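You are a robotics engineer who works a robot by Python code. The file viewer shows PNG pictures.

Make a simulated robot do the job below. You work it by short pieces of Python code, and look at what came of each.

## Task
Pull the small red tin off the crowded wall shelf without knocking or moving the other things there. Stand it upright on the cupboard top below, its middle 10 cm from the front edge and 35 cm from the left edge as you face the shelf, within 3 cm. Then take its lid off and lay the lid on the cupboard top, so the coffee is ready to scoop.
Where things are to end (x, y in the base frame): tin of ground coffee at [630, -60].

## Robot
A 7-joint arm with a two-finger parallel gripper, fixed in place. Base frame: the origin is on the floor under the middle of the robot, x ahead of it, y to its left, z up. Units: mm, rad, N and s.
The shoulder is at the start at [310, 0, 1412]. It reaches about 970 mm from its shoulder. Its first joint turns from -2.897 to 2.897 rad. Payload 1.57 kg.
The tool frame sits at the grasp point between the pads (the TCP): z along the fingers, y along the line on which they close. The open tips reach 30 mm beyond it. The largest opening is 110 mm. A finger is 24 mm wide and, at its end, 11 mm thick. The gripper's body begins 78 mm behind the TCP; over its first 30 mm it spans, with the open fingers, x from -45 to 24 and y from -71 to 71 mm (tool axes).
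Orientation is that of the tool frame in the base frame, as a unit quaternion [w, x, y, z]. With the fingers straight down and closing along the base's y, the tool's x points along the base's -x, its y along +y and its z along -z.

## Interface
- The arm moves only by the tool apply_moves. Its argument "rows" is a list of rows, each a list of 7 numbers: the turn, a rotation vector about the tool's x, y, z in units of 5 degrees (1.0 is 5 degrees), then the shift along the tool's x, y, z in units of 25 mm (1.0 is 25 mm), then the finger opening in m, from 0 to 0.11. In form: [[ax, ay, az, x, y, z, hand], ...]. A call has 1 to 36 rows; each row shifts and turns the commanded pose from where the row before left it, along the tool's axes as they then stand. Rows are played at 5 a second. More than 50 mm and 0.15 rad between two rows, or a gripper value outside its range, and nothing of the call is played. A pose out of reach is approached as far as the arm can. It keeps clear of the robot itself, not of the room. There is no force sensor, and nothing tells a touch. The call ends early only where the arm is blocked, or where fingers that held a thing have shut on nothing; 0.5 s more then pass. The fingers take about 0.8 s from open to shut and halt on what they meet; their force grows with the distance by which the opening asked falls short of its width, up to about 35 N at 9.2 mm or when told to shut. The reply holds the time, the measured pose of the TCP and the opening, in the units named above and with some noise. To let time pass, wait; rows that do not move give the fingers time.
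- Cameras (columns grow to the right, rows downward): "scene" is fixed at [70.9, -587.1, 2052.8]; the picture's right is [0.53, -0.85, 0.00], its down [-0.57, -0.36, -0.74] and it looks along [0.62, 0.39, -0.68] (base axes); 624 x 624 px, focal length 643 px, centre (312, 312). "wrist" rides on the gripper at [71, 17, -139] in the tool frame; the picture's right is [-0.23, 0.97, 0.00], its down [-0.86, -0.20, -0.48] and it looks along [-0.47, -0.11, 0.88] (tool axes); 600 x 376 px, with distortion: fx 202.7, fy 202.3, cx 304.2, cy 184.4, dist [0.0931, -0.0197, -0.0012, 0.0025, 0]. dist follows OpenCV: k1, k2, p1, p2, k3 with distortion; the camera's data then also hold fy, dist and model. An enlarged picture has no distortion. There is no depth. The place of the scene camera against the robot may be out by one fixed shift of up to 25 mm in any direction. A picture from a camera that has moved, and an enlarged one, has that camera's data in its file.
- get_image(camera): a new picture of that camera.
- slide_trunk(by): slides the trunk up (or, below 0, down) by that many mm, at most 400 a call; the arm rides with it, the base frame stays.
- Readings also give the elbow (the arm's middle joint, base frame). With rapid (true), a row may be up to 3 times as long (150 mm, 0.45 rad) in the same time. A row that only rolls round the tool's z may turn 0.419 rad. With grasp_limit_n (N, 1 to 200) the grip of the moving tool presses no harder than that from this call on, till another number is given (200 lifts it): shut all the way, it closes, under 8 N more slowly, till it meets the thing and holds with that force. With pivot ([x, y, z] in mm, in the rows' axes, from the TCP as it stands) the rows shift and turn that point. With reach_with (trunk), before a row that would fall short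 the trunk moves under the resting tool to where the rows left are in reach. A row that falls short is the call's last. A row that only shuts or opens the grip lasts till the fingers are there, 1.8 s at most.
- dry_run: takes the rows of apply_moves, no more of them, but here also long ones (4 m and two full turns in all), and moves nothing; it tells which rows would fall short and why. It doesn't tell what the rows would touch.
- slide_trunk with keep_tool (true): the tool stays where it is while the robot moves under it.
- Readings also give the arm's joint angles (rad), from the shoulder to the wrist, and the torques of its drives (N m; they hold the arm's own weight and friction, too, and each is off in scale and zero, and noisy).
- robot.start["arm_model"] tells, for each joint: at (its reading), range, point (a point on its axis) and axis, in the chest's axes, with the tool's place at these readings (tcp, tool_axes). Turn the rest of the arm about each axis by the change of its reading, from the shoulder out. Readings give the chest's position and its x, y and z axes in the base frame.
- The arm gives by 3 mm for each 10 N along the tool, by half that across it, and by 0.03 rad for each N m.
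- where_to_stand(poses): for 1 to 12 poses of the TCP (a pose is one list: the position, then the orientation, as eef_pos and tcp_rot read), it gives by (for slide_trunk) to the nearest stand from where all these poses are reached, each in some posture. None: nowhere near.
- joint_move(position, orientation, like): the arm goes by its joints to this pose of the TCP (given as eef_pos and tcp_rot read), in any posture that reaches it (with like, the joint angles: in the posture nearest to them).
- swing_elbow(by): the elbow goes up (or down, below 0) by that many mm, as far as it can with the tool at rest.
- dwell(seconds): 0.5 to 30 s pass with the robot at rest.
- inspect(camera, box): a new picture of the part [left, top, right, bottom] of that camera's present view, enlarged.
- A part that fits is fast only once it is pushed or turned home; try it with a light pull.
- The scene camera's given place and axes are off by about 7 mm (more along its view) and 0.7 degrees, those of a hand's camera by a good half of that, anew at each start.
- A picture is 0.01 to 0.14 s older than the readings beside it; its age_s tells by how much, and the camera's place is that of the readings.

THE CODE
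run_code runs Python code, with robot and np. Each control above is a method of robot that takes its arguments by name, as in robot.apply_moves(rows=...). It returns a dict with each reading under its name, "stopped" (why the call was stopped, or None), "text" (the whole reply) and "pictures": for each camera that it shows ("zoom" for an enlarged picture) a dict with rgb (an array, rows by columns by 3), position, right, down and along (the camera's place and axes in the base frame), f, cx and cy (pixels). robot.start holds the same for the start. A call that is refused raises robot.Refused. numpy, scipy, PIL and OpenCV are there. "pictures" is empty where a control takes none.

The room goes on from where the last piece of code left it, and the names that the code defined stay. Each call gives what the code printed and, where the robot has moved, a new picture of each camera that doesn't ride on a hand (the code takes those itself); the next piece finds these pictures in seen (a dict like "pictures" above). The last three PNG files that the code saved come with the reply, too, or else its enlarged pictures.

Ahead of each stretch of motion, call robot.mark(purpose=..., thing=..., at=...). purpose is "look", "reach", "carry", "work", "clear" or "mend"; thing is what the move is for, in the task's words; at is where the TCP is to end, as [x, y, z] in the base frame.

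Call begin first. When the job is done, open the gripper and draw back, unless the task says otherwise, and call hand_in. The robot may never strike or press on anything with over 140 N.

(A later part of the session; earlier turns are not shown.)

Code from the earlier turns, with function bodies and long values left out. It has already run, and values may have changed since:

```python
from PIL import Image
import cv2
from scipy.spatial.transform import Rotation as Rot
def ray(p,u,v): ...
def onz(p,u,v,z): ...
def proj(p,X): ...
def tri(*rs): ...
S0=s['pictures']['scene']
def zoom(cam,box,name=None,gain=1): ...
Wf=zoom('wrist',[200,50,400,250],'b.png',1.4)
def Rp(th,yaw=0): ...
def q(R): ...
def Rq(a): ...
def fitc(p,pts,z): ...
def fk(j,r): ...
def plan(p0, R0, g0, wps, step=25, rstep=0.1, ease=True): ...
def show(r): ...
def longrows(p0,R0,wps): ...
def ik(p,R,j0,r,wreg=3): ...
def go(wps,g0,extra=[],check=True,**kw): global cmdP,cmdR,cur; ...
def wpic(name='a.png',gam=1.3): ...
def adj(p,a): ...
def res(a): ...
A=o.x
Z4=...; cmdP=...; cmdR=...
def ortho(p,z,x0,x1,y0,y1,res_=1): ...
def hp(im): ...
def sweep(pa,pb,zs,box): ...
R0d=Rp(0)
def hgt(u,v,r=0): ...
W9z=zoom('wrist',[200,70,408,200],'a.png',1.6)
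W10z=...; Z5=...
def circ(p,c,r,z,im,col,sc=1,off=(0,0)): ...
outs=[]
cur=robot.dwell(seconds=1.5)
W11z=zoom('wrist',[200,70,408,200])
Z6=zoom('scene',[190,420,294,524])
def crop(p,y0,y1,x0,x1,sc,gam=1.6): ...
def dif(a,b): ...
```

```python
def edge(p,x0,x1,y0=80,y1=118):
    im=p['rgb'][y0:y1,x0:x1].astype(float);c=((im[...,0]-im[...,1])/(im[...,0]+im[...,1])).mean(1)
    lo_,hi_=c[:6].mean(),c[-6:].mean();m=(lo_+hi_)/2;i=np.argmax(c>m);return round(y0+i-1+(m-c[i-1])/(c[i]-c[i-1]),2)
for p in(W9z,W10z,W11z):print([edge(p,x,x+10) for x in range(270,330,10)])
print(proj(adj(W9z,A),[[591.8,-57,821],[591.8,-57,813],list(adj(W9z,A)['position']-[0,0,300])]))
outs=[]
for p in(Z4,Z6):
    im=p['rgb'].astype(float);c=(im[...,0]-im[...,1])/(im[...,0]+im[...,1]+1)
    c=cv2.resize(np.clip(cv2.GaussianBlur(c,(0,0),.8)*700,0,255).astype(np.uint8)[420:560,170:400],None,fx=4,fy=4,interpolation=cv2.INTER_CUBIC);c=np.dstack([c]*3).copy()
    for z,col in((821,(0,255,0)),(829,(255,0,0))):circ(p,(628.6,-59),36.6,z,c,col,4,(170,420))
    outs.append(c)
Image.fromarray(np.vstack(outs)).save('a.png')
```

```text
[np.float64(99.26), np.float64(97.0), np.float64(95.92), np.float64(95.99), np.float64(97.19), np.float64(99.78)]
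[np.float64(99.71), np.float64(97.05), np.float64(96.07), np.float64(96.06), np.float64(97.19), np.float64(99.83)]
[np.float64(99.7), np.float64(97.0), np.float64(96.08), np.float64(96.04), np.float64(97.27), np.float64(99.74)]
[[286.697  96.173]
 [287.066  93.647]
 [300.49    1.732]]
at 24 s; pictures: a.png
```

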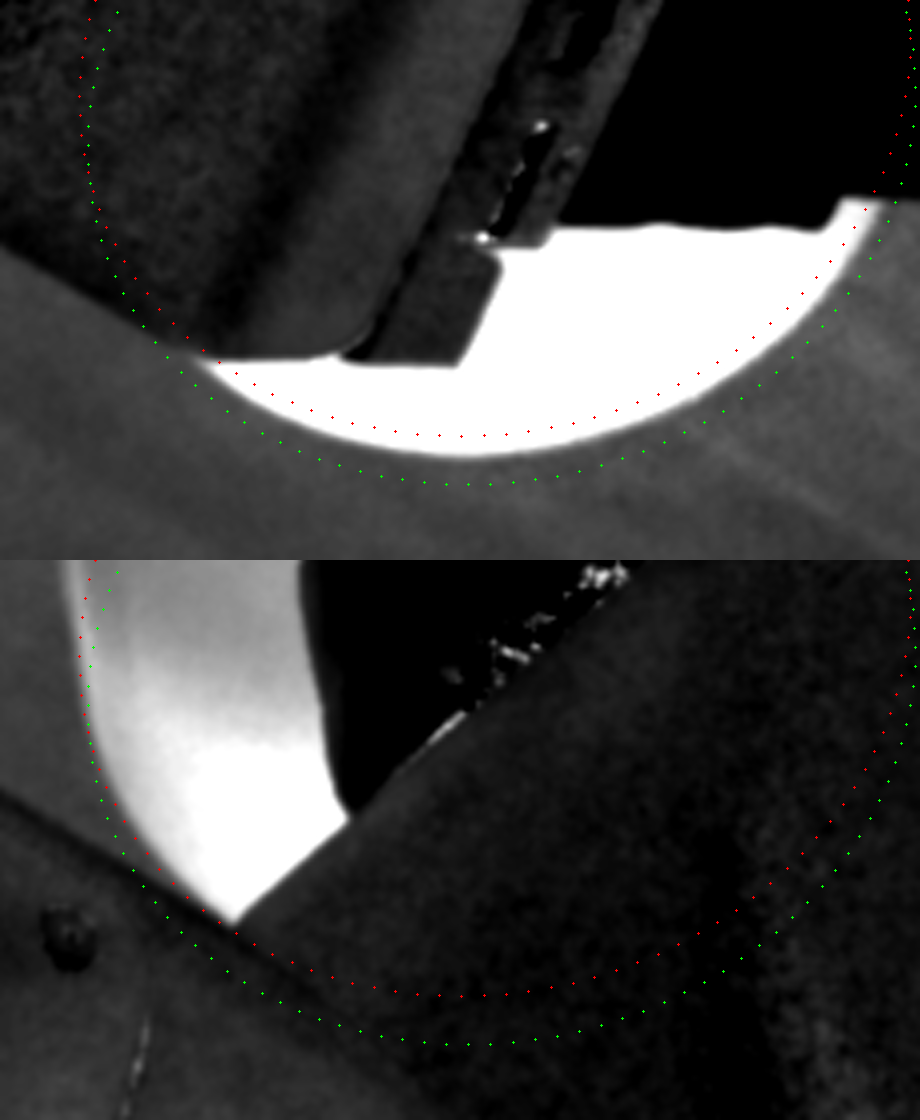

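```python
def rocked(P,R_,piv,deg,ax='x'):
    Q=Rot.from_euler(ax,deg,degrees=True);piv=np.array(piv,float)
    return piv+Q.apply(np.array(P)-piv),Q*R_
Pk=np.array([630.2,-59.7,952.3]);piv=Pk+[0,-15,-40]
P1,R1=rocked(Pk,R0d,piv,6)
robot.mark(purpose='work',thing='lid of the tin',at=[float(a) for a in P1])
ra,pa=plan(cmdP,cmdR,0,[(Pk,R0d,0)],step=3.2,ease=False)
rb,pb=plan(Pk,R0d,0,[(P1,R1,0)],step=3,rstep=0.022,ease=False)
print(robot.dry_run(rows=ra+rb)['text'])
cur=robot.apply_moves(rows=ra+rb,grasp_limit_n=200);cmdP,cmdR=pb[-1];show(cur);print(cmdP)
W12z=zoom('wrist',[200,70,408,200],'a.png',1.6)
Z7=zoom('scene',[190,420,294,524],'b.png',1.6)
print([edge(W12z,x,x+10) for x in range(270,330,10)])
```

```text
every row is in reach
stopped None
time 26.0
eef_pos [628.5, -62.8, 957.1]
tcp_rot [-0.004, 0.002, 0.999, 0.05]
finger_gap 13.1
joint angles [1.506, 0.956, -1.911, 2.211, 0.965, -1.63, 0.78]
joint torques [0.82, 12.68, 6.84, 5.74, 1.13, 0.27, 0.06]
elbow [366.4, -299.3, 1183.9]
chest position [310.9, -0.5, 1410.6]
[630.2   -63.963 953.649]
[np.float64(104.12), np.float64(104.31), np.float64(105.76), np.float64(108.85), np.float64(111.92), np.float64(84.75)]
at 26 s; pictures: scene, a.png, b.png
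```

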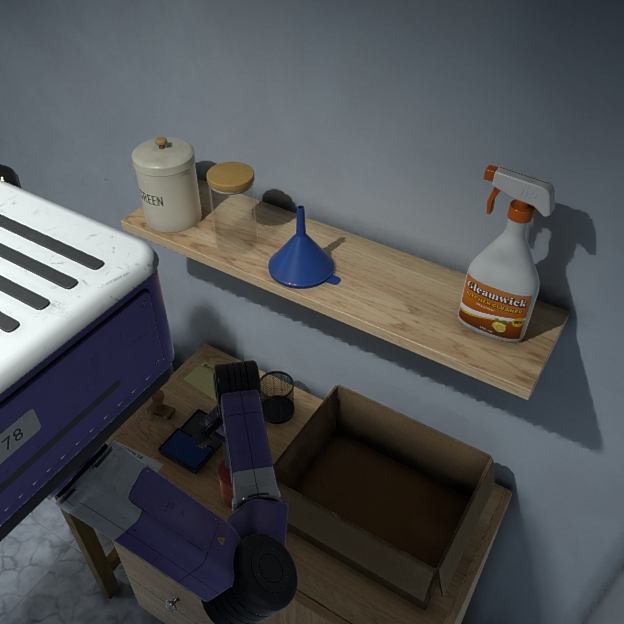

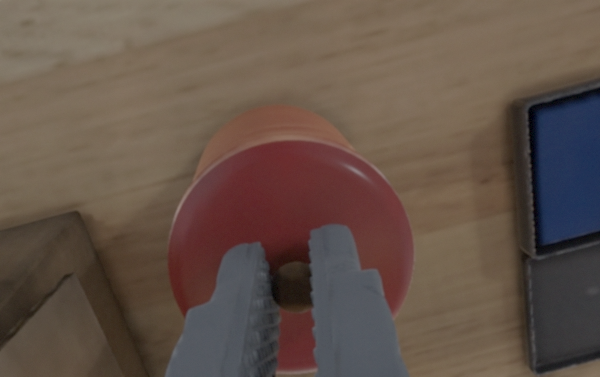

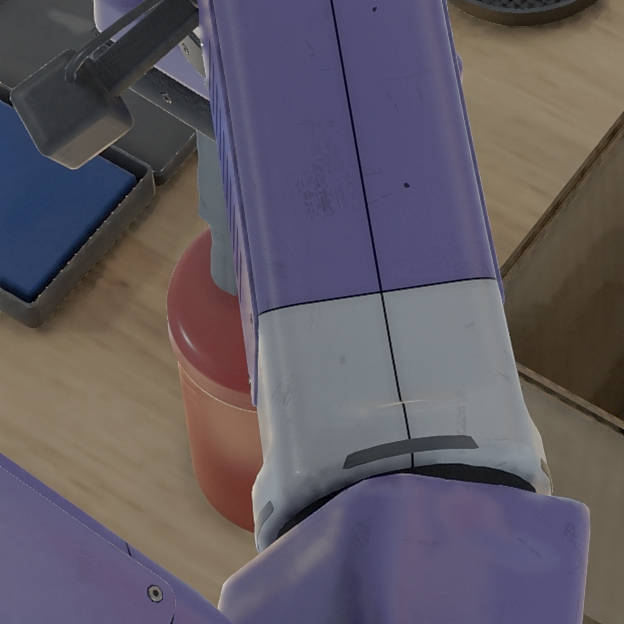

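```python
print('base',fitc(adj(W12z,A),[(205,148),(225,122),(250,108),(280,104),(310,112),(335,127)],821))
robot.mark(purpose='reach',thing='lid of the tin',at=[628.5,-60,937])
Pup=np.array([630.0,-60.7,955.]);Prim=np.array([630.0,-60.7,933.7])
ra,pa=plan(cmdP,cmdR,96,[(Pup,R0d,96)],step=3,rstep=0.022,ease=False)
rb,pb=plan(Pup,R0d,96,[(Prim,R0d,96)],step=12)
rows=ra+rb+[[0,0,0,0,0,0,0]]
print(robot.dry_run(rows=rows)['text'])
cur=robot.apply_moves(rows=rows);cmdP,cmdR=pb[-1];show(cur);print(cmdP);rim0=cur
W13z=zoom('wrist',[190,70,420,215],'a.png',1.6)
Z8=zoom('scene',[190,420,294,524],'b.png',1.6)
```

```text
base (array([628.371, -60.396,  37.567]), np.float64(0.4737679945636799))
every row is in reach
stopped None
time 29.1
eef_pos [628.8, -58.4, 936.3]
tcp_rot [-0.002, -0.001, 1.0, 0.002]
finger_gap 76.8
joint angles [1.447, 0.944, -1.967, 2.194, 0.852, -1.66, 0.841]
joint torques [1.13, 13.48, 7.1, 7.26, 0.74, 0.11, 0.1]
elbow [381.8, -293.6, 1176.4]
chest position [311.0, -0.4, 1410.6]
[630.  -60.7 933.7]
at 29 s; pictures: scene, a.png, b.png
```

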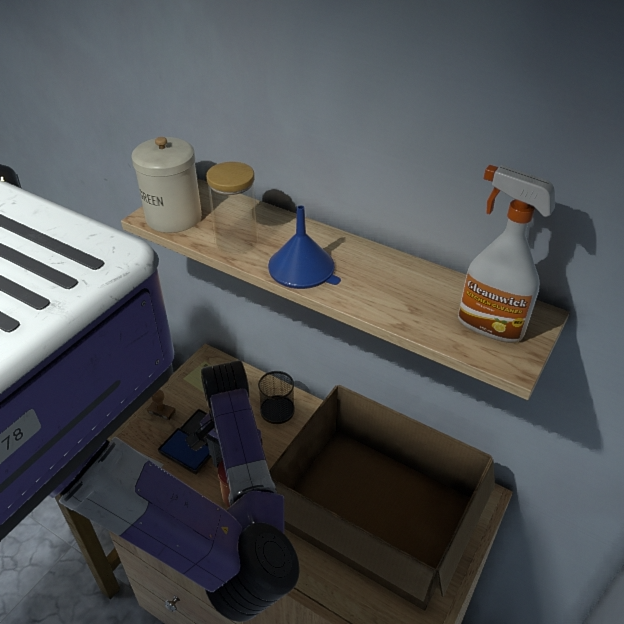

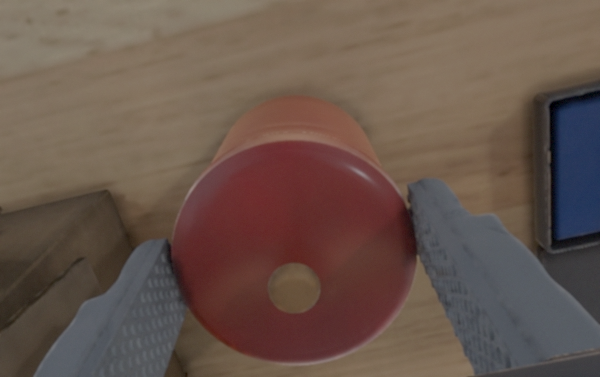

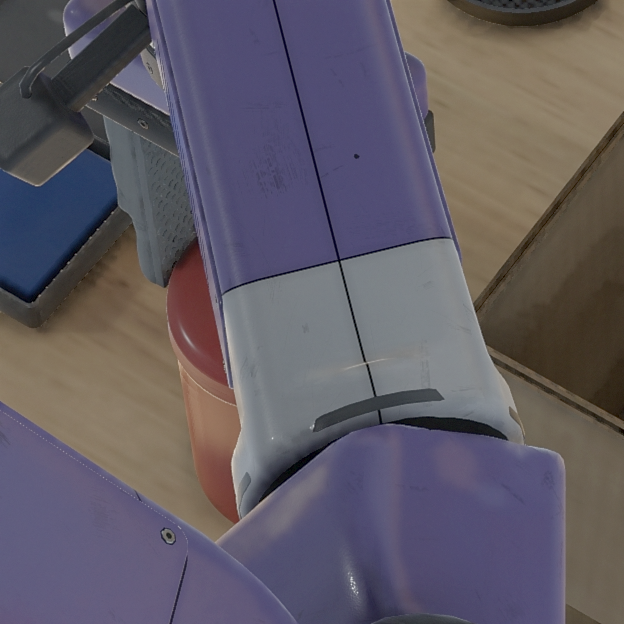

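```python
Pp=Prim+[0,0,-3.5];piv=Pp+[0,-38,-22]
P1,R1=rocked(Pp,R0d,piv,6)
robot.mark(purpose='work',thing='lid of the tin',at=[float(a) for a in P1])
ra,pa=plan(cmdP,cmdR,0,[(Pp,R0d,0)],step=3.6,ease=False)
rb,pb=plan(Pp,R0d,0,[(P1,R1,0)],step=3,rstep=0.018,ease=False)
cur=robot.apply_moves(rows=ra+rb);cmdP,cmdR=pb[-1];show(cur);print(cmdP)
W14z=zoom('wrist',[190,70,420,215],'a.png',1.6)
Z9=zoom('scene',[190,420,294,524],'b.png',1.6)
for p in(W13z,W14z):print([float(edge(p,x,x+10)) for x in range(270,330,10)])
Image.fromarray(np.hstack([crop(p,220,540,130,290,3) for p in(Z8,Z9)])).save('c.png')
```

```text
stopped None
time 30.9
eef_pos [628.5, -64.8, 940.4]
tcp_rot [-0.002, 0.001, 0.999, 0.041]
finger_gap 76.8
joint angles [1.504, 0.944, -1.95, 2.18, 0.918, -1.606, 0.773]
joint torques [0.49, 11.17, 5.26, 6.08, 1.79, 1.15, 0.05]
elbow [362.5, -298.1, 1175.6]
chest position [310.8, -0.6, 1410.7]
[630.    -63.208 934.052]
[97.28, 95.35, 94.62, 95.18, 97.08, 100.33]
[97.13, 95.38, 94.61, 95.29, 97.16, 100.26]
at 31 s; pictures: scene, a.png, b.png, c.png
```

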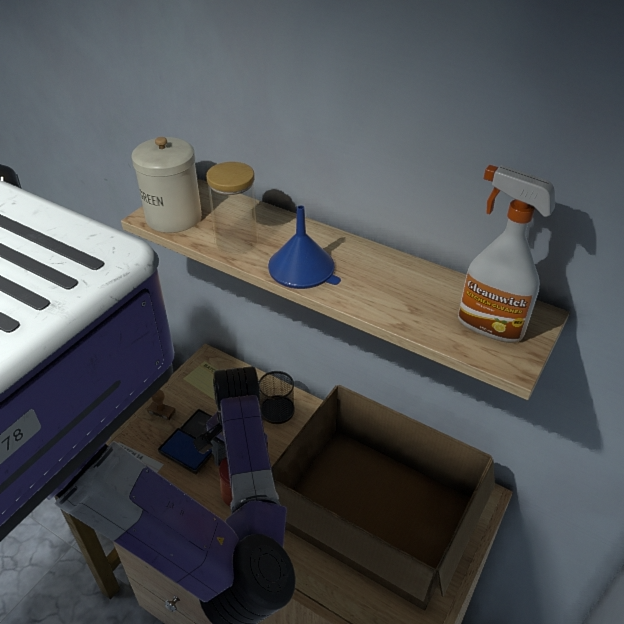

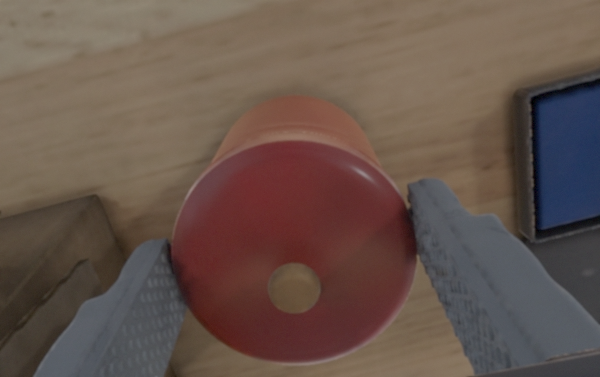

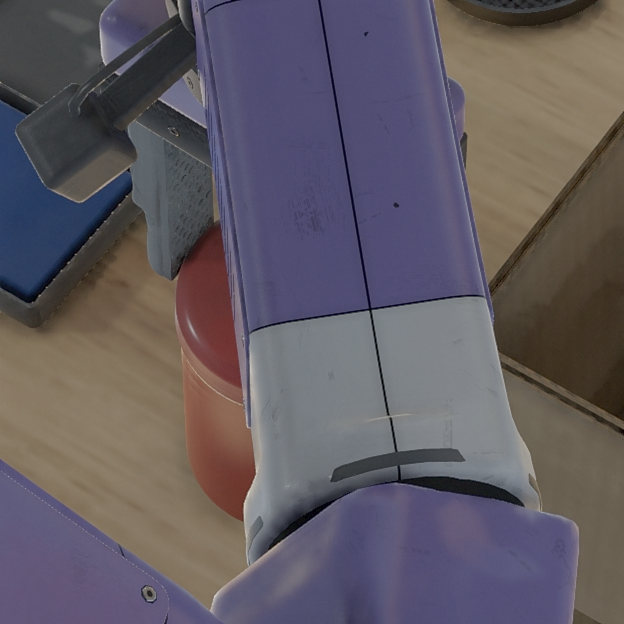

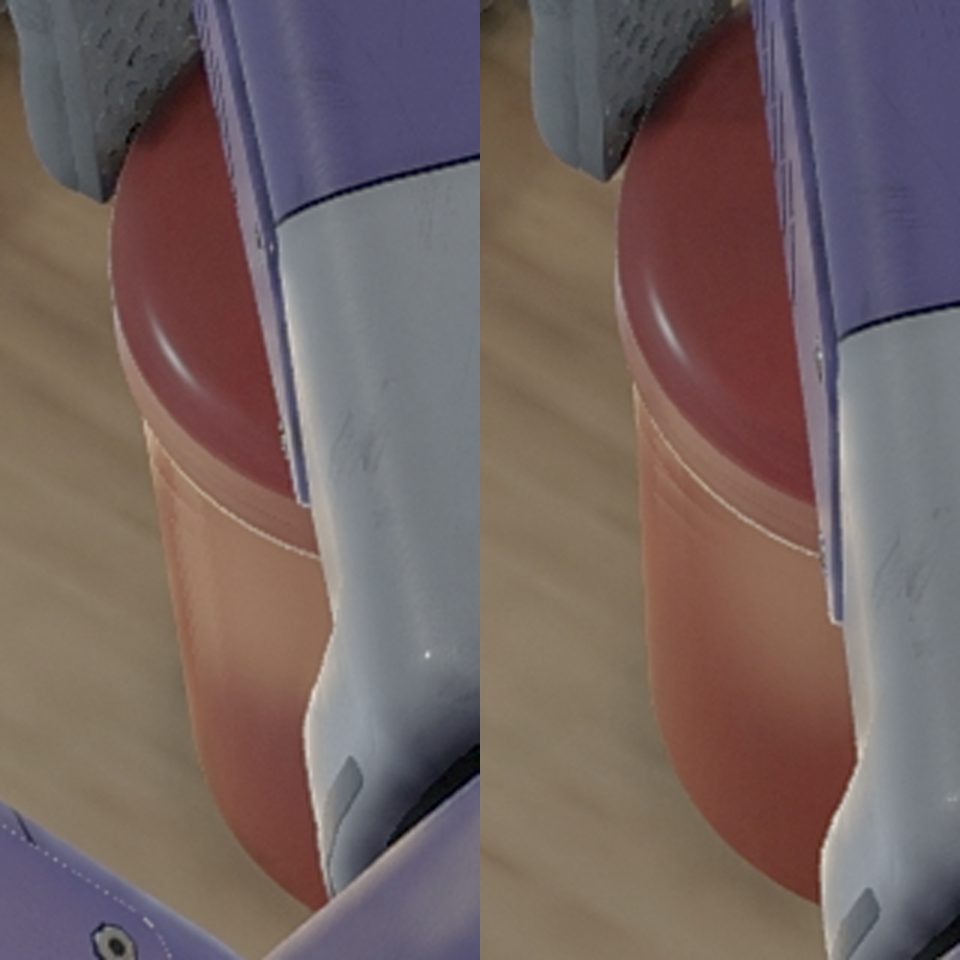

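```python
Pp=Prim+[0,0,-8];piv=Pp+[0,38,-18]
P1,R1=rocked(Pp,R0d,piv,-6)
robot.mark(purpose='work',thing='lid of the tin',at=[float(a) for a in P1])
ra,pa=plan(cmdP,cmdR,0,[(Pp,R0d,0)],step=3,rstep=0.027,ease=False)
rb,pb=plan(Pp,R0d,0,[(P1,R1,0)],step=3,rstep=0.021,ease=False)
cur=robot.apply_moves(rows=ra+rb);cmdP,cmdR=pb[-1];show(cur);print(cmdP)
W15z=zoom('wrist',[190,70,420,215],'a.png',1.6)
Z10=zoom('scene',[190,420,294,524],'b.png',1.6)
for p in(W13z,W15z):print([float(edge(p,x,x+10)) for x in range(270,330,10)])
```

```text
stopped None
time 33.0
eef_pos [628.3, -53.2, 936.9]
tcp_rot [0.001, 0.0, 0.999, -0.034]
finger_gap 76.8
joint angles [1.393, 0.935, -1.977, 2.206, 0.792, -1.719, 0.906]
joint torques [3.3, 14.91, 4.54, 1.49, -0.52, -1.55, 0.03]
elbow [398.6, -284.8, 1170.8]
chest position [310.7, -0.0, 1410.7]
[630.    -58.61  929.573]
[97.28, 95.35, 94.62, 95.18, 97.08, 100.33]
[96.45, 94.05, 92.96, 93.27, 94.68, 97.45]
at 33 s; pictures: scene, a.png, b.png
```

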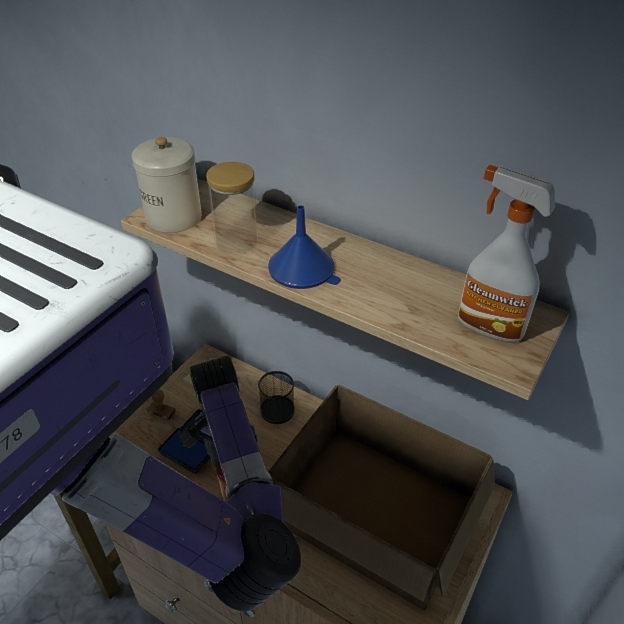

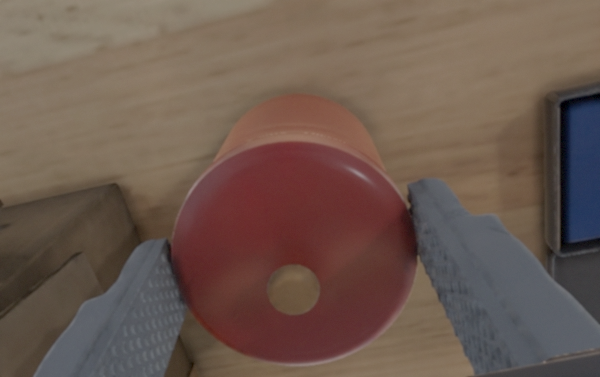

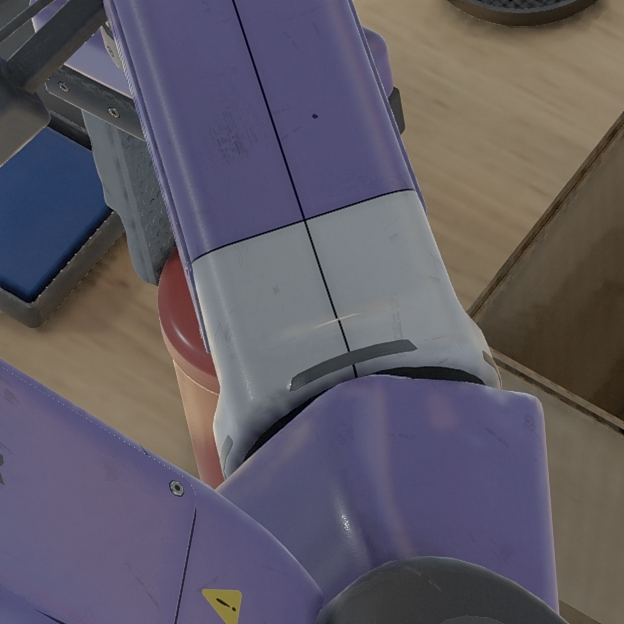

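```python
robot.mark(purpose='work',thing='lid of the tin',at=[628.5,-59,943])
ra,pa=plan(cmdP,cmdR,0,[(Prim+[0,0,-0.5],R0d,0)],step=3,rstep=0.027,ease=False)
rb,pb=plan(pa[-1][0],R0d,0,[(Prim+[0,0,6.5],R0d,0)],step=3.6,ease=False)
cur=robot.apply_moves(rows=ra+rb);cmdP,cmdR=pb[-1];show(cur);print(cmdP)
W16z=zoom('wrist',[190,70,420,215],'a.png',1.6)
Z11=zoom('scene',[190,420,294,524],'b.png',1.6)
for p in(W13z,W15z,W16z):print([float(edge(p,x,x+10)) for x in range(270,330,10)])
Image.fromarray(np.hstack([crop(p,220,540,130,290,3) for p in(Z8,Z11)])).save('c.png')
```

```text
stopped None
time 34.7
eef_pos [627.5, -59.7, 942.7]
tcp_rot [-0.002, 0.0, 1.0, 0.001]
finger_gap 76.8
joint angles [1.445, 0.953, -1.958, 2.206, 0.864, -1.665, 0.85]
joint torques [1.15, 13.71, 7.0, 7.15, 0.93, 0.18, 0.02]
elbow [383.4, -296.5, 1178.0]
chest position [311.0, -0.4, 1410.6]
[630.  -60.7 940.2]
[97.28, 95.35, 94.62, 95.18, 97.08, 100.33]
[96.45, 94.05, 92.96, 93.27, 94.68, 97.45]
[96.58, 94.16, 93.07, 93.56, 95.23, 97.96]
at 35 s; pictures: scene, a.png, b.png, c.png
```

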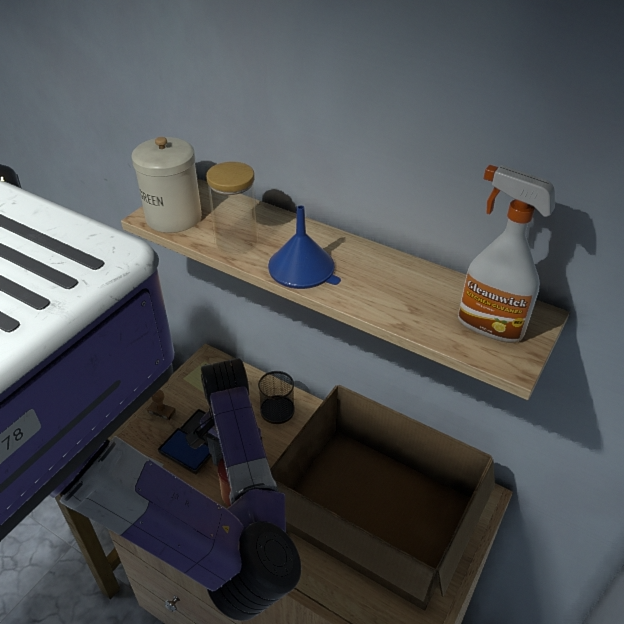

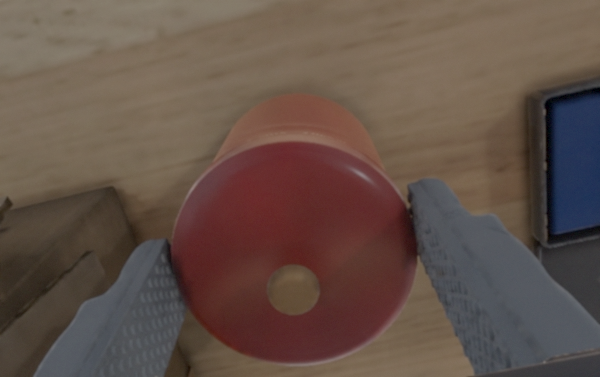

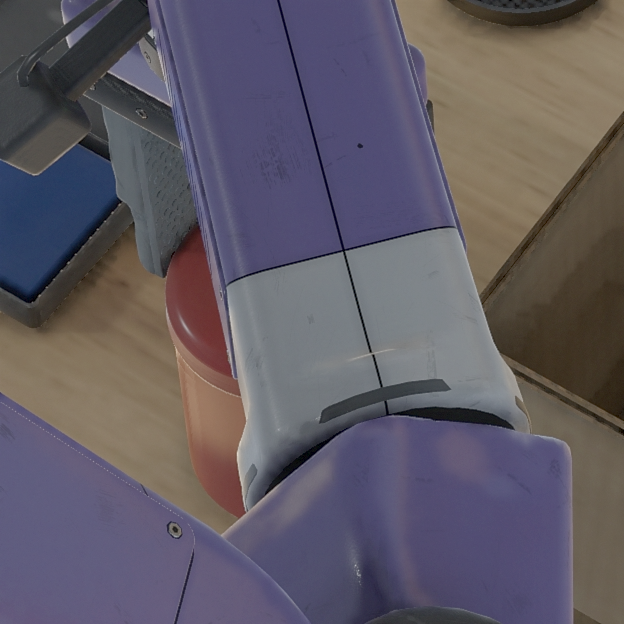

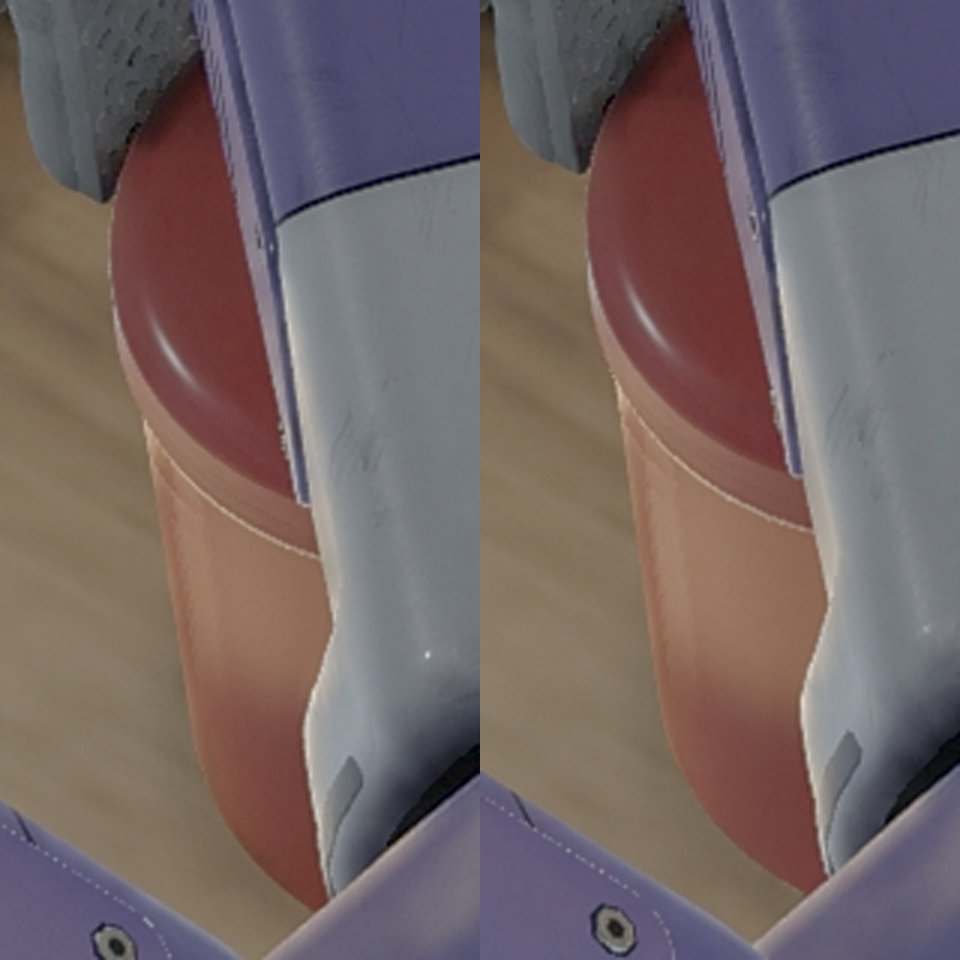

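```python
print('base',fitc(adj(W16z,A),[(232,128),(250,108),(275,96.5),(295,93),(325,98),(345,110),(360,127)],828))
for th in (38,40,42,45):
  for yaw in (0,-12,-20):
    R=Rp(th);Ry=Rp(th,yaw)
    w2=[(Prim,R0d,96),([628,-60.7,861],Ry,96),([640,-56,945],Ry,0),([665,-55,1000],Ry,0),([705,-62,1068],R,0),([700,-160,1110],R,0),([680,-240,1220],R,0),([690,-256,1292],Rp(th-4),0),([710,-256,1292],Rp(th-4),0),([680,-240,1220],R,0),([700,-160,1110],R,0),([705,-62,1068],R,0),([665,-55,1000],Ry,0),([640,-56,945],Ry,0),([630,-58,861],Ry,0),([630,-58,960],Rp(15,yaw),0),([630,-58,980],Rp(0,yaw),0)]
    print(th,yaw,robot.dry_run(rows=longrows(cmdP,cmdR,w2))['text'][:130])
for p,pts in((Wf,[(100,87),(250,46),(400,7)]),(S0,[(531,393),(122,221)])):
    print([onz(adj(p,A),u,v,1329).round(1) for u,v in pts])
Zs=zoom('scene',[320,270,424,374],'a.png',1.4)
```

```text
base (array([627.911, -61.602,  35.99 ]), np.float64(0.2310283496117833))
38 0 would fall short: row 2, 15 (row 2: joint 3 at its end (1 is at the shoulder); short by 4.0 mm and 0.035 rad; another posture of t
38 -12 would fall short: row 2, 15 (row 2: joint 3 at its end (1 is at the shoulder); short by 6.0 mm and 0.052 rad; another posture of t
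38 -20 would fall short: row 2, 15 (row 2: joint 3 at its end (1 is at the shoulder); short by 4.0 mm and 0.035 rad; another posture of t
40 0 would fall short: row 2, 15 (row 2: joint 3 at its end (1 is at the shoulder); short by 6.0 mm and 0.07 rad; another posture of th
40 -12 would fall short: row 2, 15 (row 2: joint 3 at its end (1 is at the shoulder); short by 8.0 mm and 0.087 rad; another posture of t
40 -20 would fall short: row 2, 15 (row 2: joint 3 at its end (1 is at the shoulder); short by 7.0 mm and 0.07 rad; another posture of th
42 0 would fall short: row 2, 3, 15 (row 2: joint 3 at its end (1 is at the shoulder); short by 9.0 mm and 0.087 rad; another posture o
42 -12 would fall short: row 2, 3, 15 (row 2: joint 3 at its end (1 is at the shoulder); short by 11.0 mm and 0.105 rad; another posture 
42 -20 would fall short: row 2, 3, 15 (row 2: joint 3 at its end (1 is at the shoulder); short by 10.0 mm and 0.105 rad; another posture 
45 0 would fall short: row 2, 3, 15 (row 2: joint 3 at its end (1 is at the shoulder); short by 13.0 mm and 0.14 rad; another posture o
45 -12 would fall short: row 2, 3, 8, 15 (row 2: joint 3 at its end (1 is at the shoulder); short by 14.0 mm and 0.157 rad; another postu
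45 -20 would fall short: row 2, 3, 15 (row 2: joint 3 at its end (1 is at the shoulder); short by 14.0 mm and 0.157 rad; another posture 
[array([ 752.5, -268.5, 1329. ]), array([ 752.4, -154.8, 1329. ]), array([ 753.4,  -50.7, 1329. ])]
[array([ 750. , -532.4, 1329. ]), array([ 756.3,  266.8, 1329. ])]
at 35 s; pictures: scene, a.png
```

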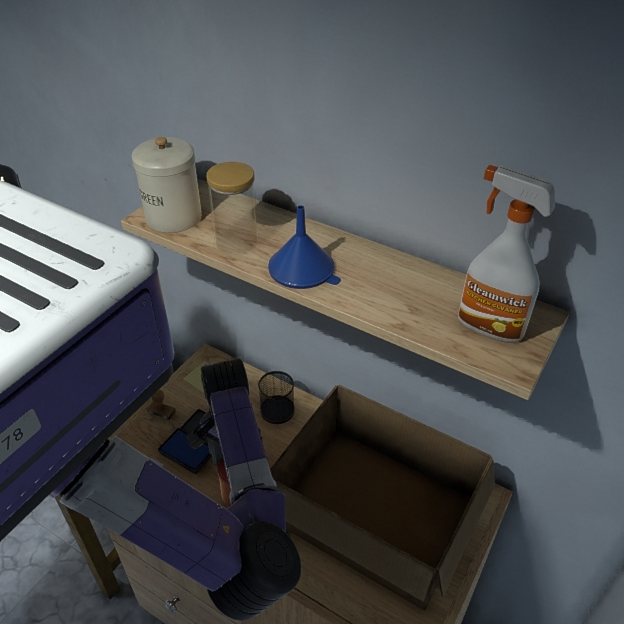

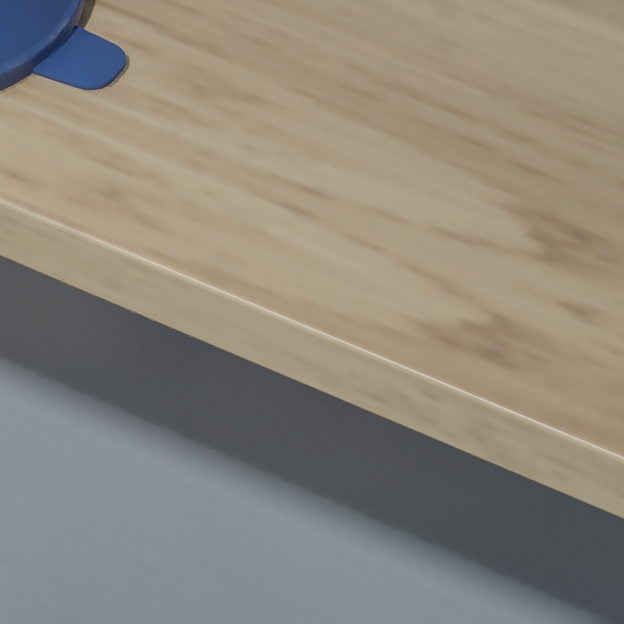

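```python
for th in (33,34,35):
  for x in (622,630):
    R=Rp(th)
    w2=[(Prim+[x-622,0,-1],R0d,96),([x,-60.7,861],R,96),([640,-56,945],R,0),([660,-55,1000],R,0),([695,-62,1068],R,0),([695,-160,1110],R,0),([675,-240,1220],R,0),([680,-256,1292],Rp(th-4),0),([705,-256,1292],Rp(th-4),0),([675,-240,1220],R,0),([695,-160,1110],R,0),([695,-62,1068],R,0),([660,-55,1000],R,0),([640,-56,945],R,0),([x,-58,860],R,0),([630,-58,960],Rp(15),0),([630,-58,980],Rp(0),0)]
    print(th,x,robot.dry_run(rows=longrows(cmdP,cmdR,w2))['text'][:130])
for u,v in((0,206),(300,326),(620,458)):print(onz(adj(Zs,A),u,v,1328.5))
o_,d_=ray(adj(Zs,A),300,381);print(o_+d_*(752-o_[0])/d_[0])
```

```text
33 622 every row is in reach
33 630 every row is in reach
34 622 every row is in reach
34 630 every row is in reach
35 622 would fall short: row 15 (row 15: joint 3 at its end (1 is at the shoulder); short by 3.0 mm and 0.0 rad; another posture of the a
35 630 every row is in reach
[ 753.103 -177.653 1328.5  ]
[ 754.462 -269.857 1328.5  ]
[ 754.503 -362.416 1328.5  ]
[ 752.    -272.413 1311.374]
at 35 s; pictures: scene
```

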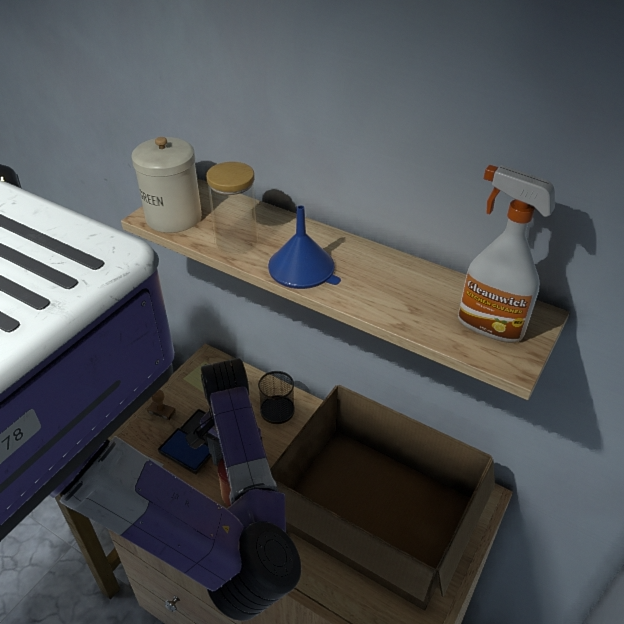

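```python
R=Rp(35);Pd=Prim+[6,3,-1.2];Gb=np.array([630,-57.7,861.])
robot.mark(purpose='reach',thing='small red tin',at=[628,-57,864])
ra,pa=plan(cmdP,cmdR,0,[(Pd+[0,0,3],R0d,0),(Pd,R0d,0)],step=4,ease=False)
rb,pb=plan(Pd,R0d,96,[([632,-57.7,900],Rp(22),96),(Gb,R,96)],step=16,rstep=0.09)
rows=ra+[[0,0,0,0,0,0,0.096]]+rb+[[0,0,0,0,0,0,0]]
t=robot.dry_run(rows=rows)['text'];print(t)
if t.startswith('every'):
    cur=robot.apply_moves(rows=rows);cmdP,cmdR=pb[-1];show(cur);gb=cur
    W17z=zoom('wrist',[170,80,440,250],'a.png',1.6)
    Z12=zoom('scene',[190,420,294,524],'b.png',1.6)
```

```text
every row is in reach
stopped None
time 38.8
eef_pos [629.3, -55.7, 864.3]
tcp_rot [0.3, 0.0, 0.954, -0.001]
finger_gap 72.1
joint angles [1.883, 0.908, -2.543, 2.206, -0.03, -1.012, 0.962]
joint torques [1.3, 10.84, 5.26, 8.31, 0.26, 0.58, -0.06]
elbow [241.9, -274.1, 1155.9]
chest position [310.7, -0.3, 1410.6]
at 39 s; pictures: scene, a.png, b.png
```

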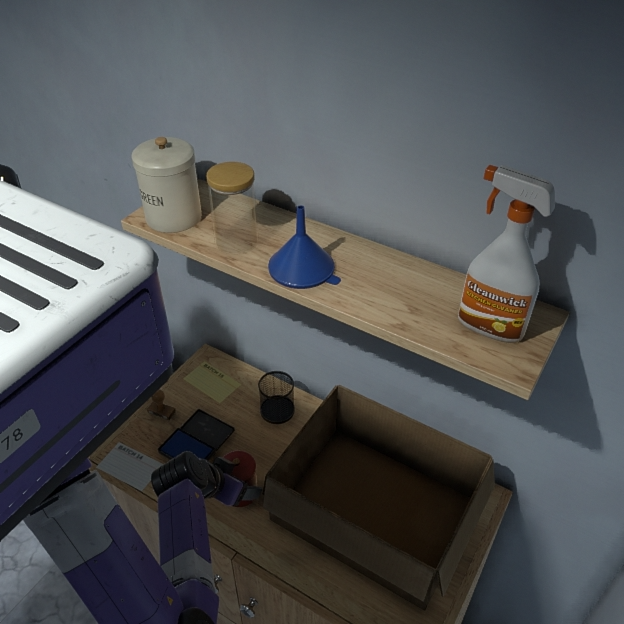

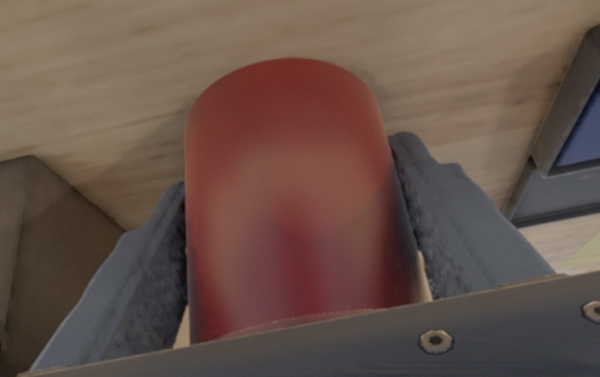

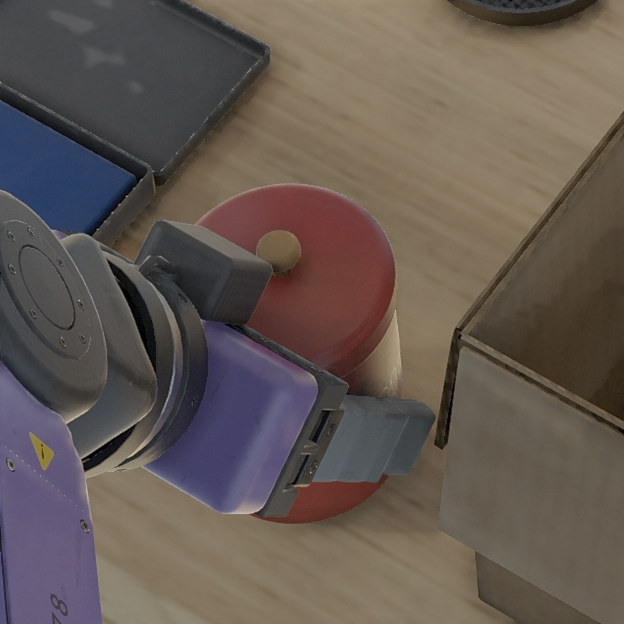

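```python
bb=[(188,115),(200,94),(228,73),(260,61),(295,57),(330,63),(358,77),(374,96)]
print('base',fitc(adj(W17z,A),bb,821.5),'knob',onz(adj(Z12,A),279,251,933), onz(adj(Z4,A),272,259,936.5))
Rh=Rp(31)
off=Rot.from_euler('y',4,degrees=True).apply([7+36.9,0,84.5-43.3]);print('hook point from TCP',off)
H=np.array([751.5,-256,1329])-off+[1.2,-1,-2.5];print('cmd at hook',H)
robot.mark(purpose='carry',thing='small red tin',at=[float(a) for a in H+[-10,0,8]])
ok=go([([636,-56,945],R,0),([660,-55,1000],R,0),([695,-62,1064],R,0),([695,-160,1105],R,0),([678,-238,1205],Rp(34),0),(H+[-10,0,8],Rh,0)],0,step=28)
W18=wpic()
Z13=zoom('scene',[310,260,430,380],'b.png',1.5)
```

```text
base (array([635.816, -58.624,  36.958]), np.float64(0.17649348845235124)) knob [635.012 -57.529 933.   ] [629.463 -59.063 936.5  ]
hook point from TCP [46.667  0.    38.037]
cmd at hook [ 706.033 -257.    1288.463]
stopped None
time 43.7
eef_pos [695.4, -257.0, 1299.8]
tcp_rot [0.266, -0.001, 0.964, -0.002]
finger_gap 72.1
joint angles [1.766, 1.529, -1.234, 2.26, 1.494, -1.382, 0.497]
joint torques [1.92, 17.57, 9.32, 0.73, 0.31, 0.92, 0.08]
elbow [270.5, -380.9, 1410.8]
chest position [310.2, -1.2, 1408.8]
cmd [ 696.033 -257.    1296.463] 22
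at 44 s; pictures: scene, a.png, b.png
```

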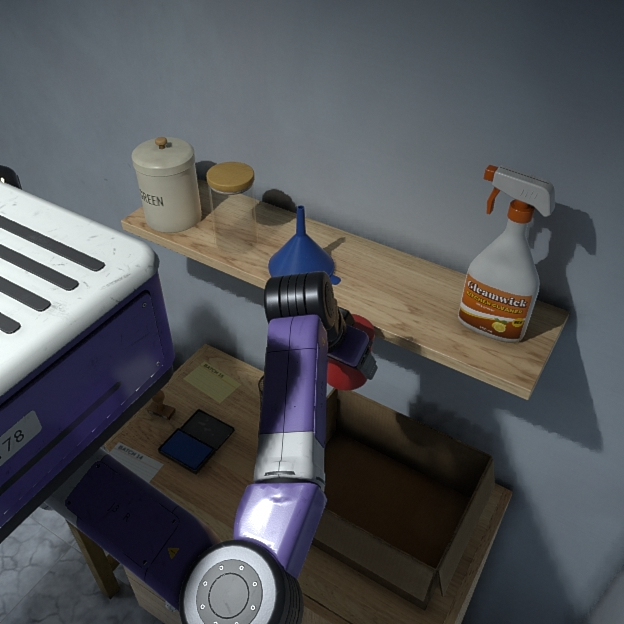

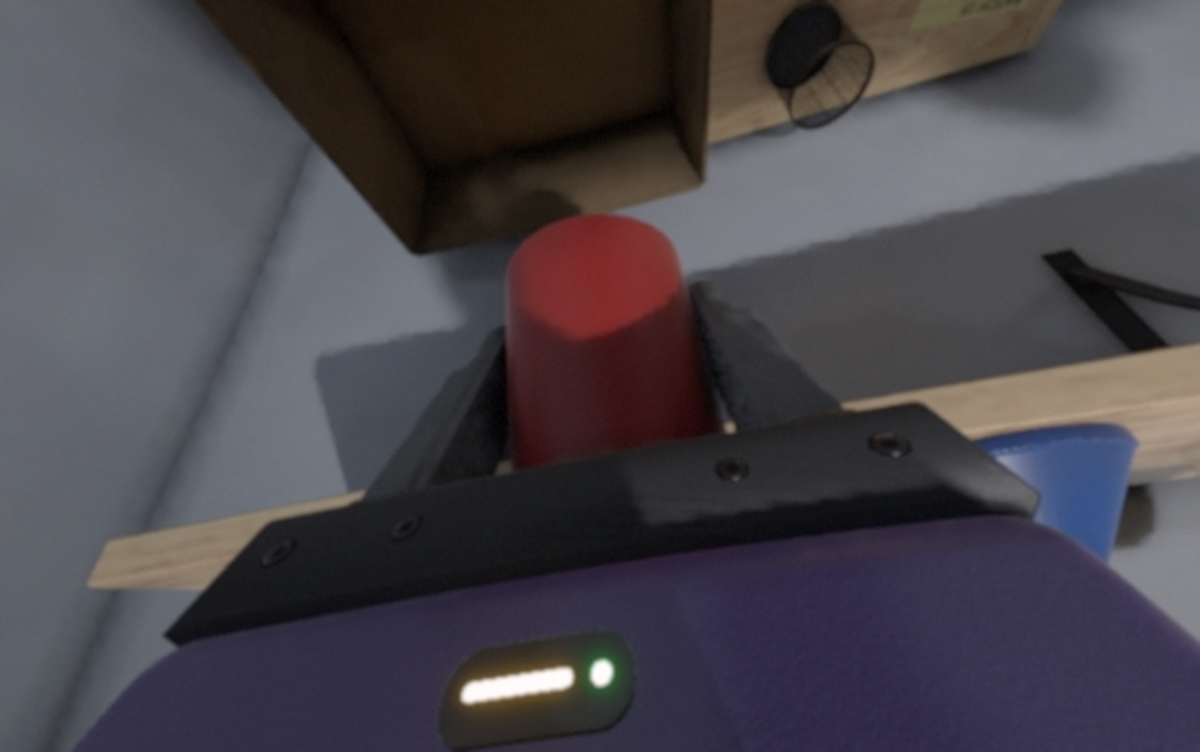

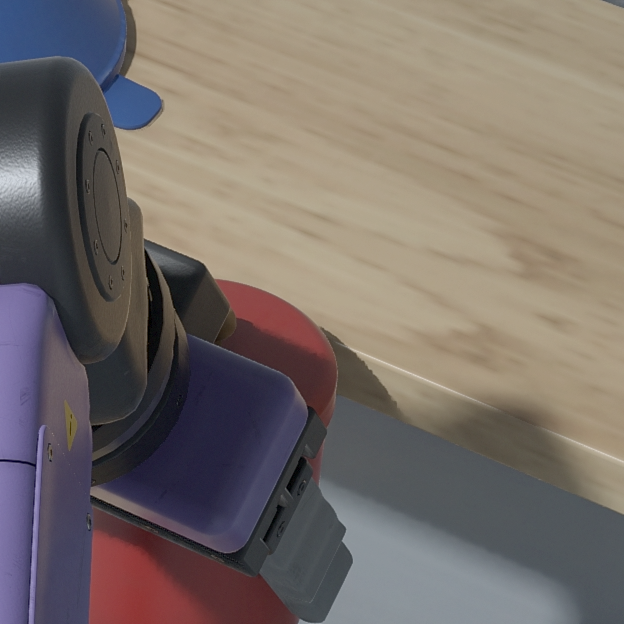

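```python
def jac(r,pt):
    j=np.array(r['joint angles']);p0,T0=fk(j,r);loc=T0.T@np.array(pt,float);J=[]
    for i in range(7):
        jj=j.copy();jj[i]+=1e-4;p1,T1=fk(jj,r);J.append(((p1[-1]+T1@loc)-(p0[-1]+T0@loc))/1e-4/1000)
    return np.array(J)
def force(r,b,pt=off):
    dt=np.array(r['joint torques'])-np.array(b['joint torques']);w=1/np.array([.6,.7,.6,.6,.15,.15,.08])
    return np.linalg.lstsq(-jac(r,pt)*w[:,None],dt*w,rcond=None)[0].round(1)
base=cur
def st():print('cmd',cmdP,'meas-cmd',np.array(cur['eef_pos'])-cmdP,'F',force(cur,base),'gap',cur['finger_gap'],'rot',cur['tcp_rot'],cur['stopped'])
def nudge(d,n=1,g=0):
    global cmdP,cur
    d=np.array(d,float);cur=robot.apply_moves(rows=[[0,0,0,*[float(a) for a in cmdR.inv().apply(d)/25/n],g]]*n);cmdP=cmdP+d;st()
W19z=zoom('wrist',[170,80,440,250]);st()
robot.mark(purpose='work',thing='lid of the tin',at=[706,-257,1298])
nudge([11,0,-1.5],3)
Z14=zoom('scene',[310,260,430,380],'b.png',1.5)
```

```text
cmd [ 696.033 -257.    1296.463] meas-cmd [-0.633  0.     3.337] F [0. 0. 0.] gap 72.1 rot [0.266, -0.001, 0.964, -0.002] None
cmd [ 707.033 -257.    1294.963] meas-cmd [-1.033  1.7    3.237] F [ 0.2 -0.1  0.4] gap 72.1 rot [0.266, -0.001, 0.964, -0.002] None
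at 45 s; pictures: scene, b.png
```

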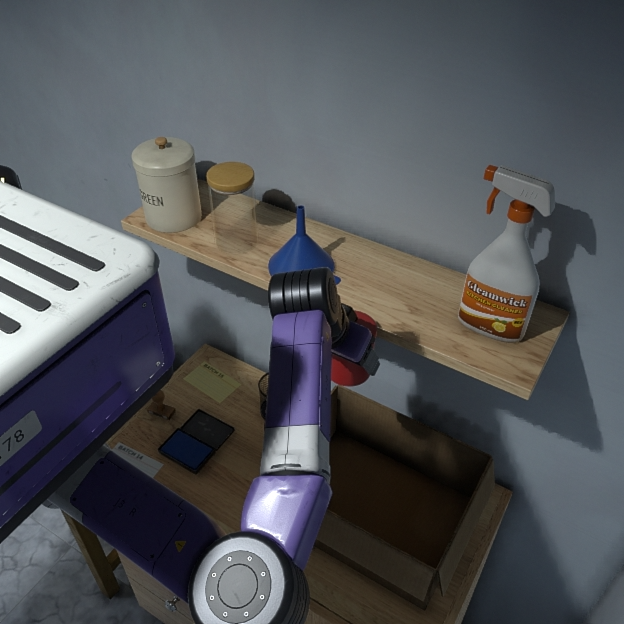

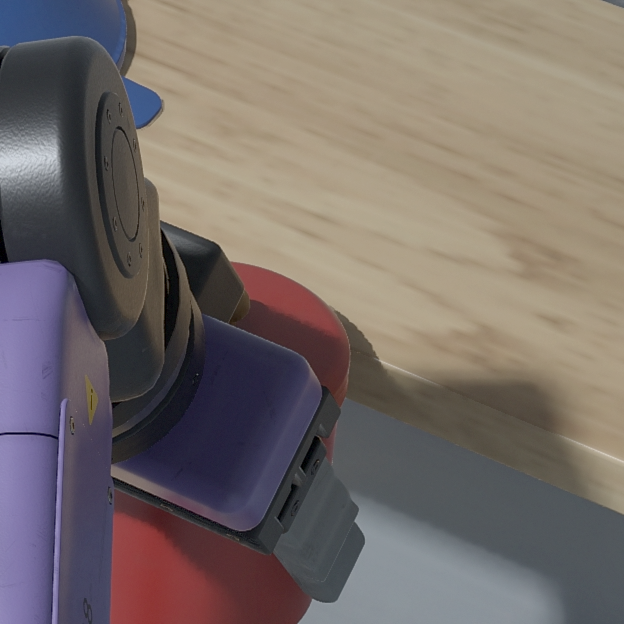

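```python
for i in range(4):
    nudge([1.5,0,0])
    if force(cur,base)[0]<-2.5:break
```

```text
cmd [ 708.533 -257.    1294.963] meas-cmd [-1.133  0.4    2.737] F [-2.5  0.1  0.1] gap 72.1 rot [0.268, -0.001, 0.963, -0.002] None
cmd [ 710.033 -257.    1294.963] meas-cmd [-2.733  0.4    2.937] F [-5.9  1.6 -0.4] gap 72.1 rot [0.267, -0.001, 0.964, 0.0] None
at 46 s; pictures: scene
```

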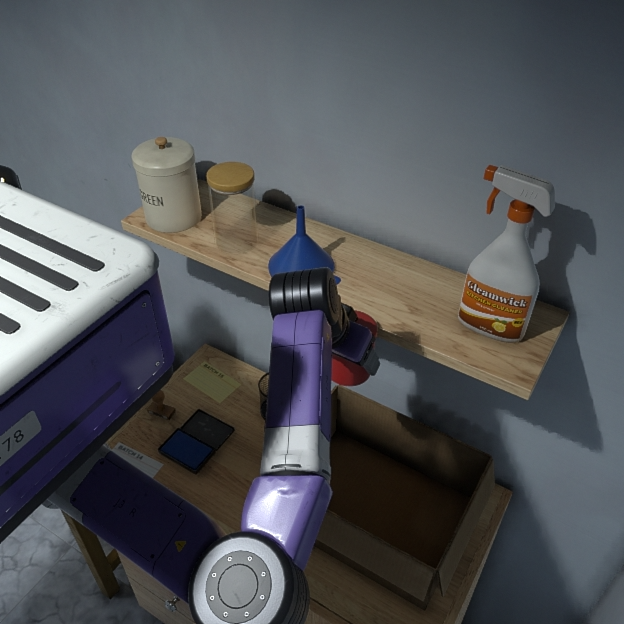

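```python
Wh=[zoom('wrist',[170,80,440,250])];Zh=[zoom('scene',[320,290,424,394])]
nudge([0,0,-6],3);fz=[force(cur,base)[2]]
for i in range(6):
    nudge([0.15,0,-1.5]);fz.append(force(cur,base)[2])
    Wh.append(zoom('wrist',[170,80,440,250]));Zh.append(zoom('scene',[320,290,424,394]))
    if fz[-1]>20 or fz[-1]<max(fz)-4:break
print([[float(edge(p,x,x+10,35,85)) for x in(280,300)] for p in [W17z,W19z]+Wh])
Image.fromarray(np.vstack([crop(p,30,377,120,480,1.6,1.9) for p in(Wh[0],Wh[-1])])).save('a.png')
Image.fromarray(np.hstack([crop(p,80,600,120,420,2,1.5) for p in(Zh[0],Zh[-1])])).save('b.png')
```

```text
cmd [ 710.033 -257.    1288.963] meas-cmd [-2.633  0.9    3.237] F [-4.4 -0.6  2.2] gap 72.4 rot [0.27, 0.0, 0.963, 0.002] None
cmd [ 710.183 -257.    1287.463] meas-cmd [-2.283  0.9    3.537] F [-5.6  0.1  2.9] gap 72.4 rot [0.27, 0.0, 0.963, 0.002] None
cmd [ 710.333 -257.    1285.963] meas-cmd [-0.433  0.9    5.137] F [-6.1 -0.6  4. ] gap 72.4 rot [0.271, 0.001, 0.963, 0.001] None
cmd [ 710.483 -257.    1284.463] meas-cmd [-1.583  0.8    5.237] F [-5.8  0.7  2.9] gap 72.4 rot [0.269, -0.001, 0.963, 0.002] None
cmd [ 710.633 -257.    1282.963] meas-cmd [-0.633  0.8    3.837] F [-5.2  0.   3. ] gap 72.3 rot [0.269, 0.0, 0.963, 0.001] None
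cmd [ 710.783 -257.    1281.463] meas-cmd [-1.883  1.     4.537] F [-4.8 -0.2  2.8] gap 72.3 rot [0.269, 0.0, 0.963, 0.001] None
cmd [ 710.933 -257.    1279.963] meas-cmd [-1.233  1.5    3.937] F [-3.1 -0.4  0.6] gap 72.3 rot [0.27, 0.0, 0.963, 0.002] None
[[58.17, 58.37], [57.83, 58.59], [58.22, 58.45], [58.34, 58.55], [58.34, 58.6], [58.43, 58.68], [58.46, 58.75], [58.48, 58.81], [58.14, 58.86]]
at 50 s; pictures: scene, a.png, b.png
```

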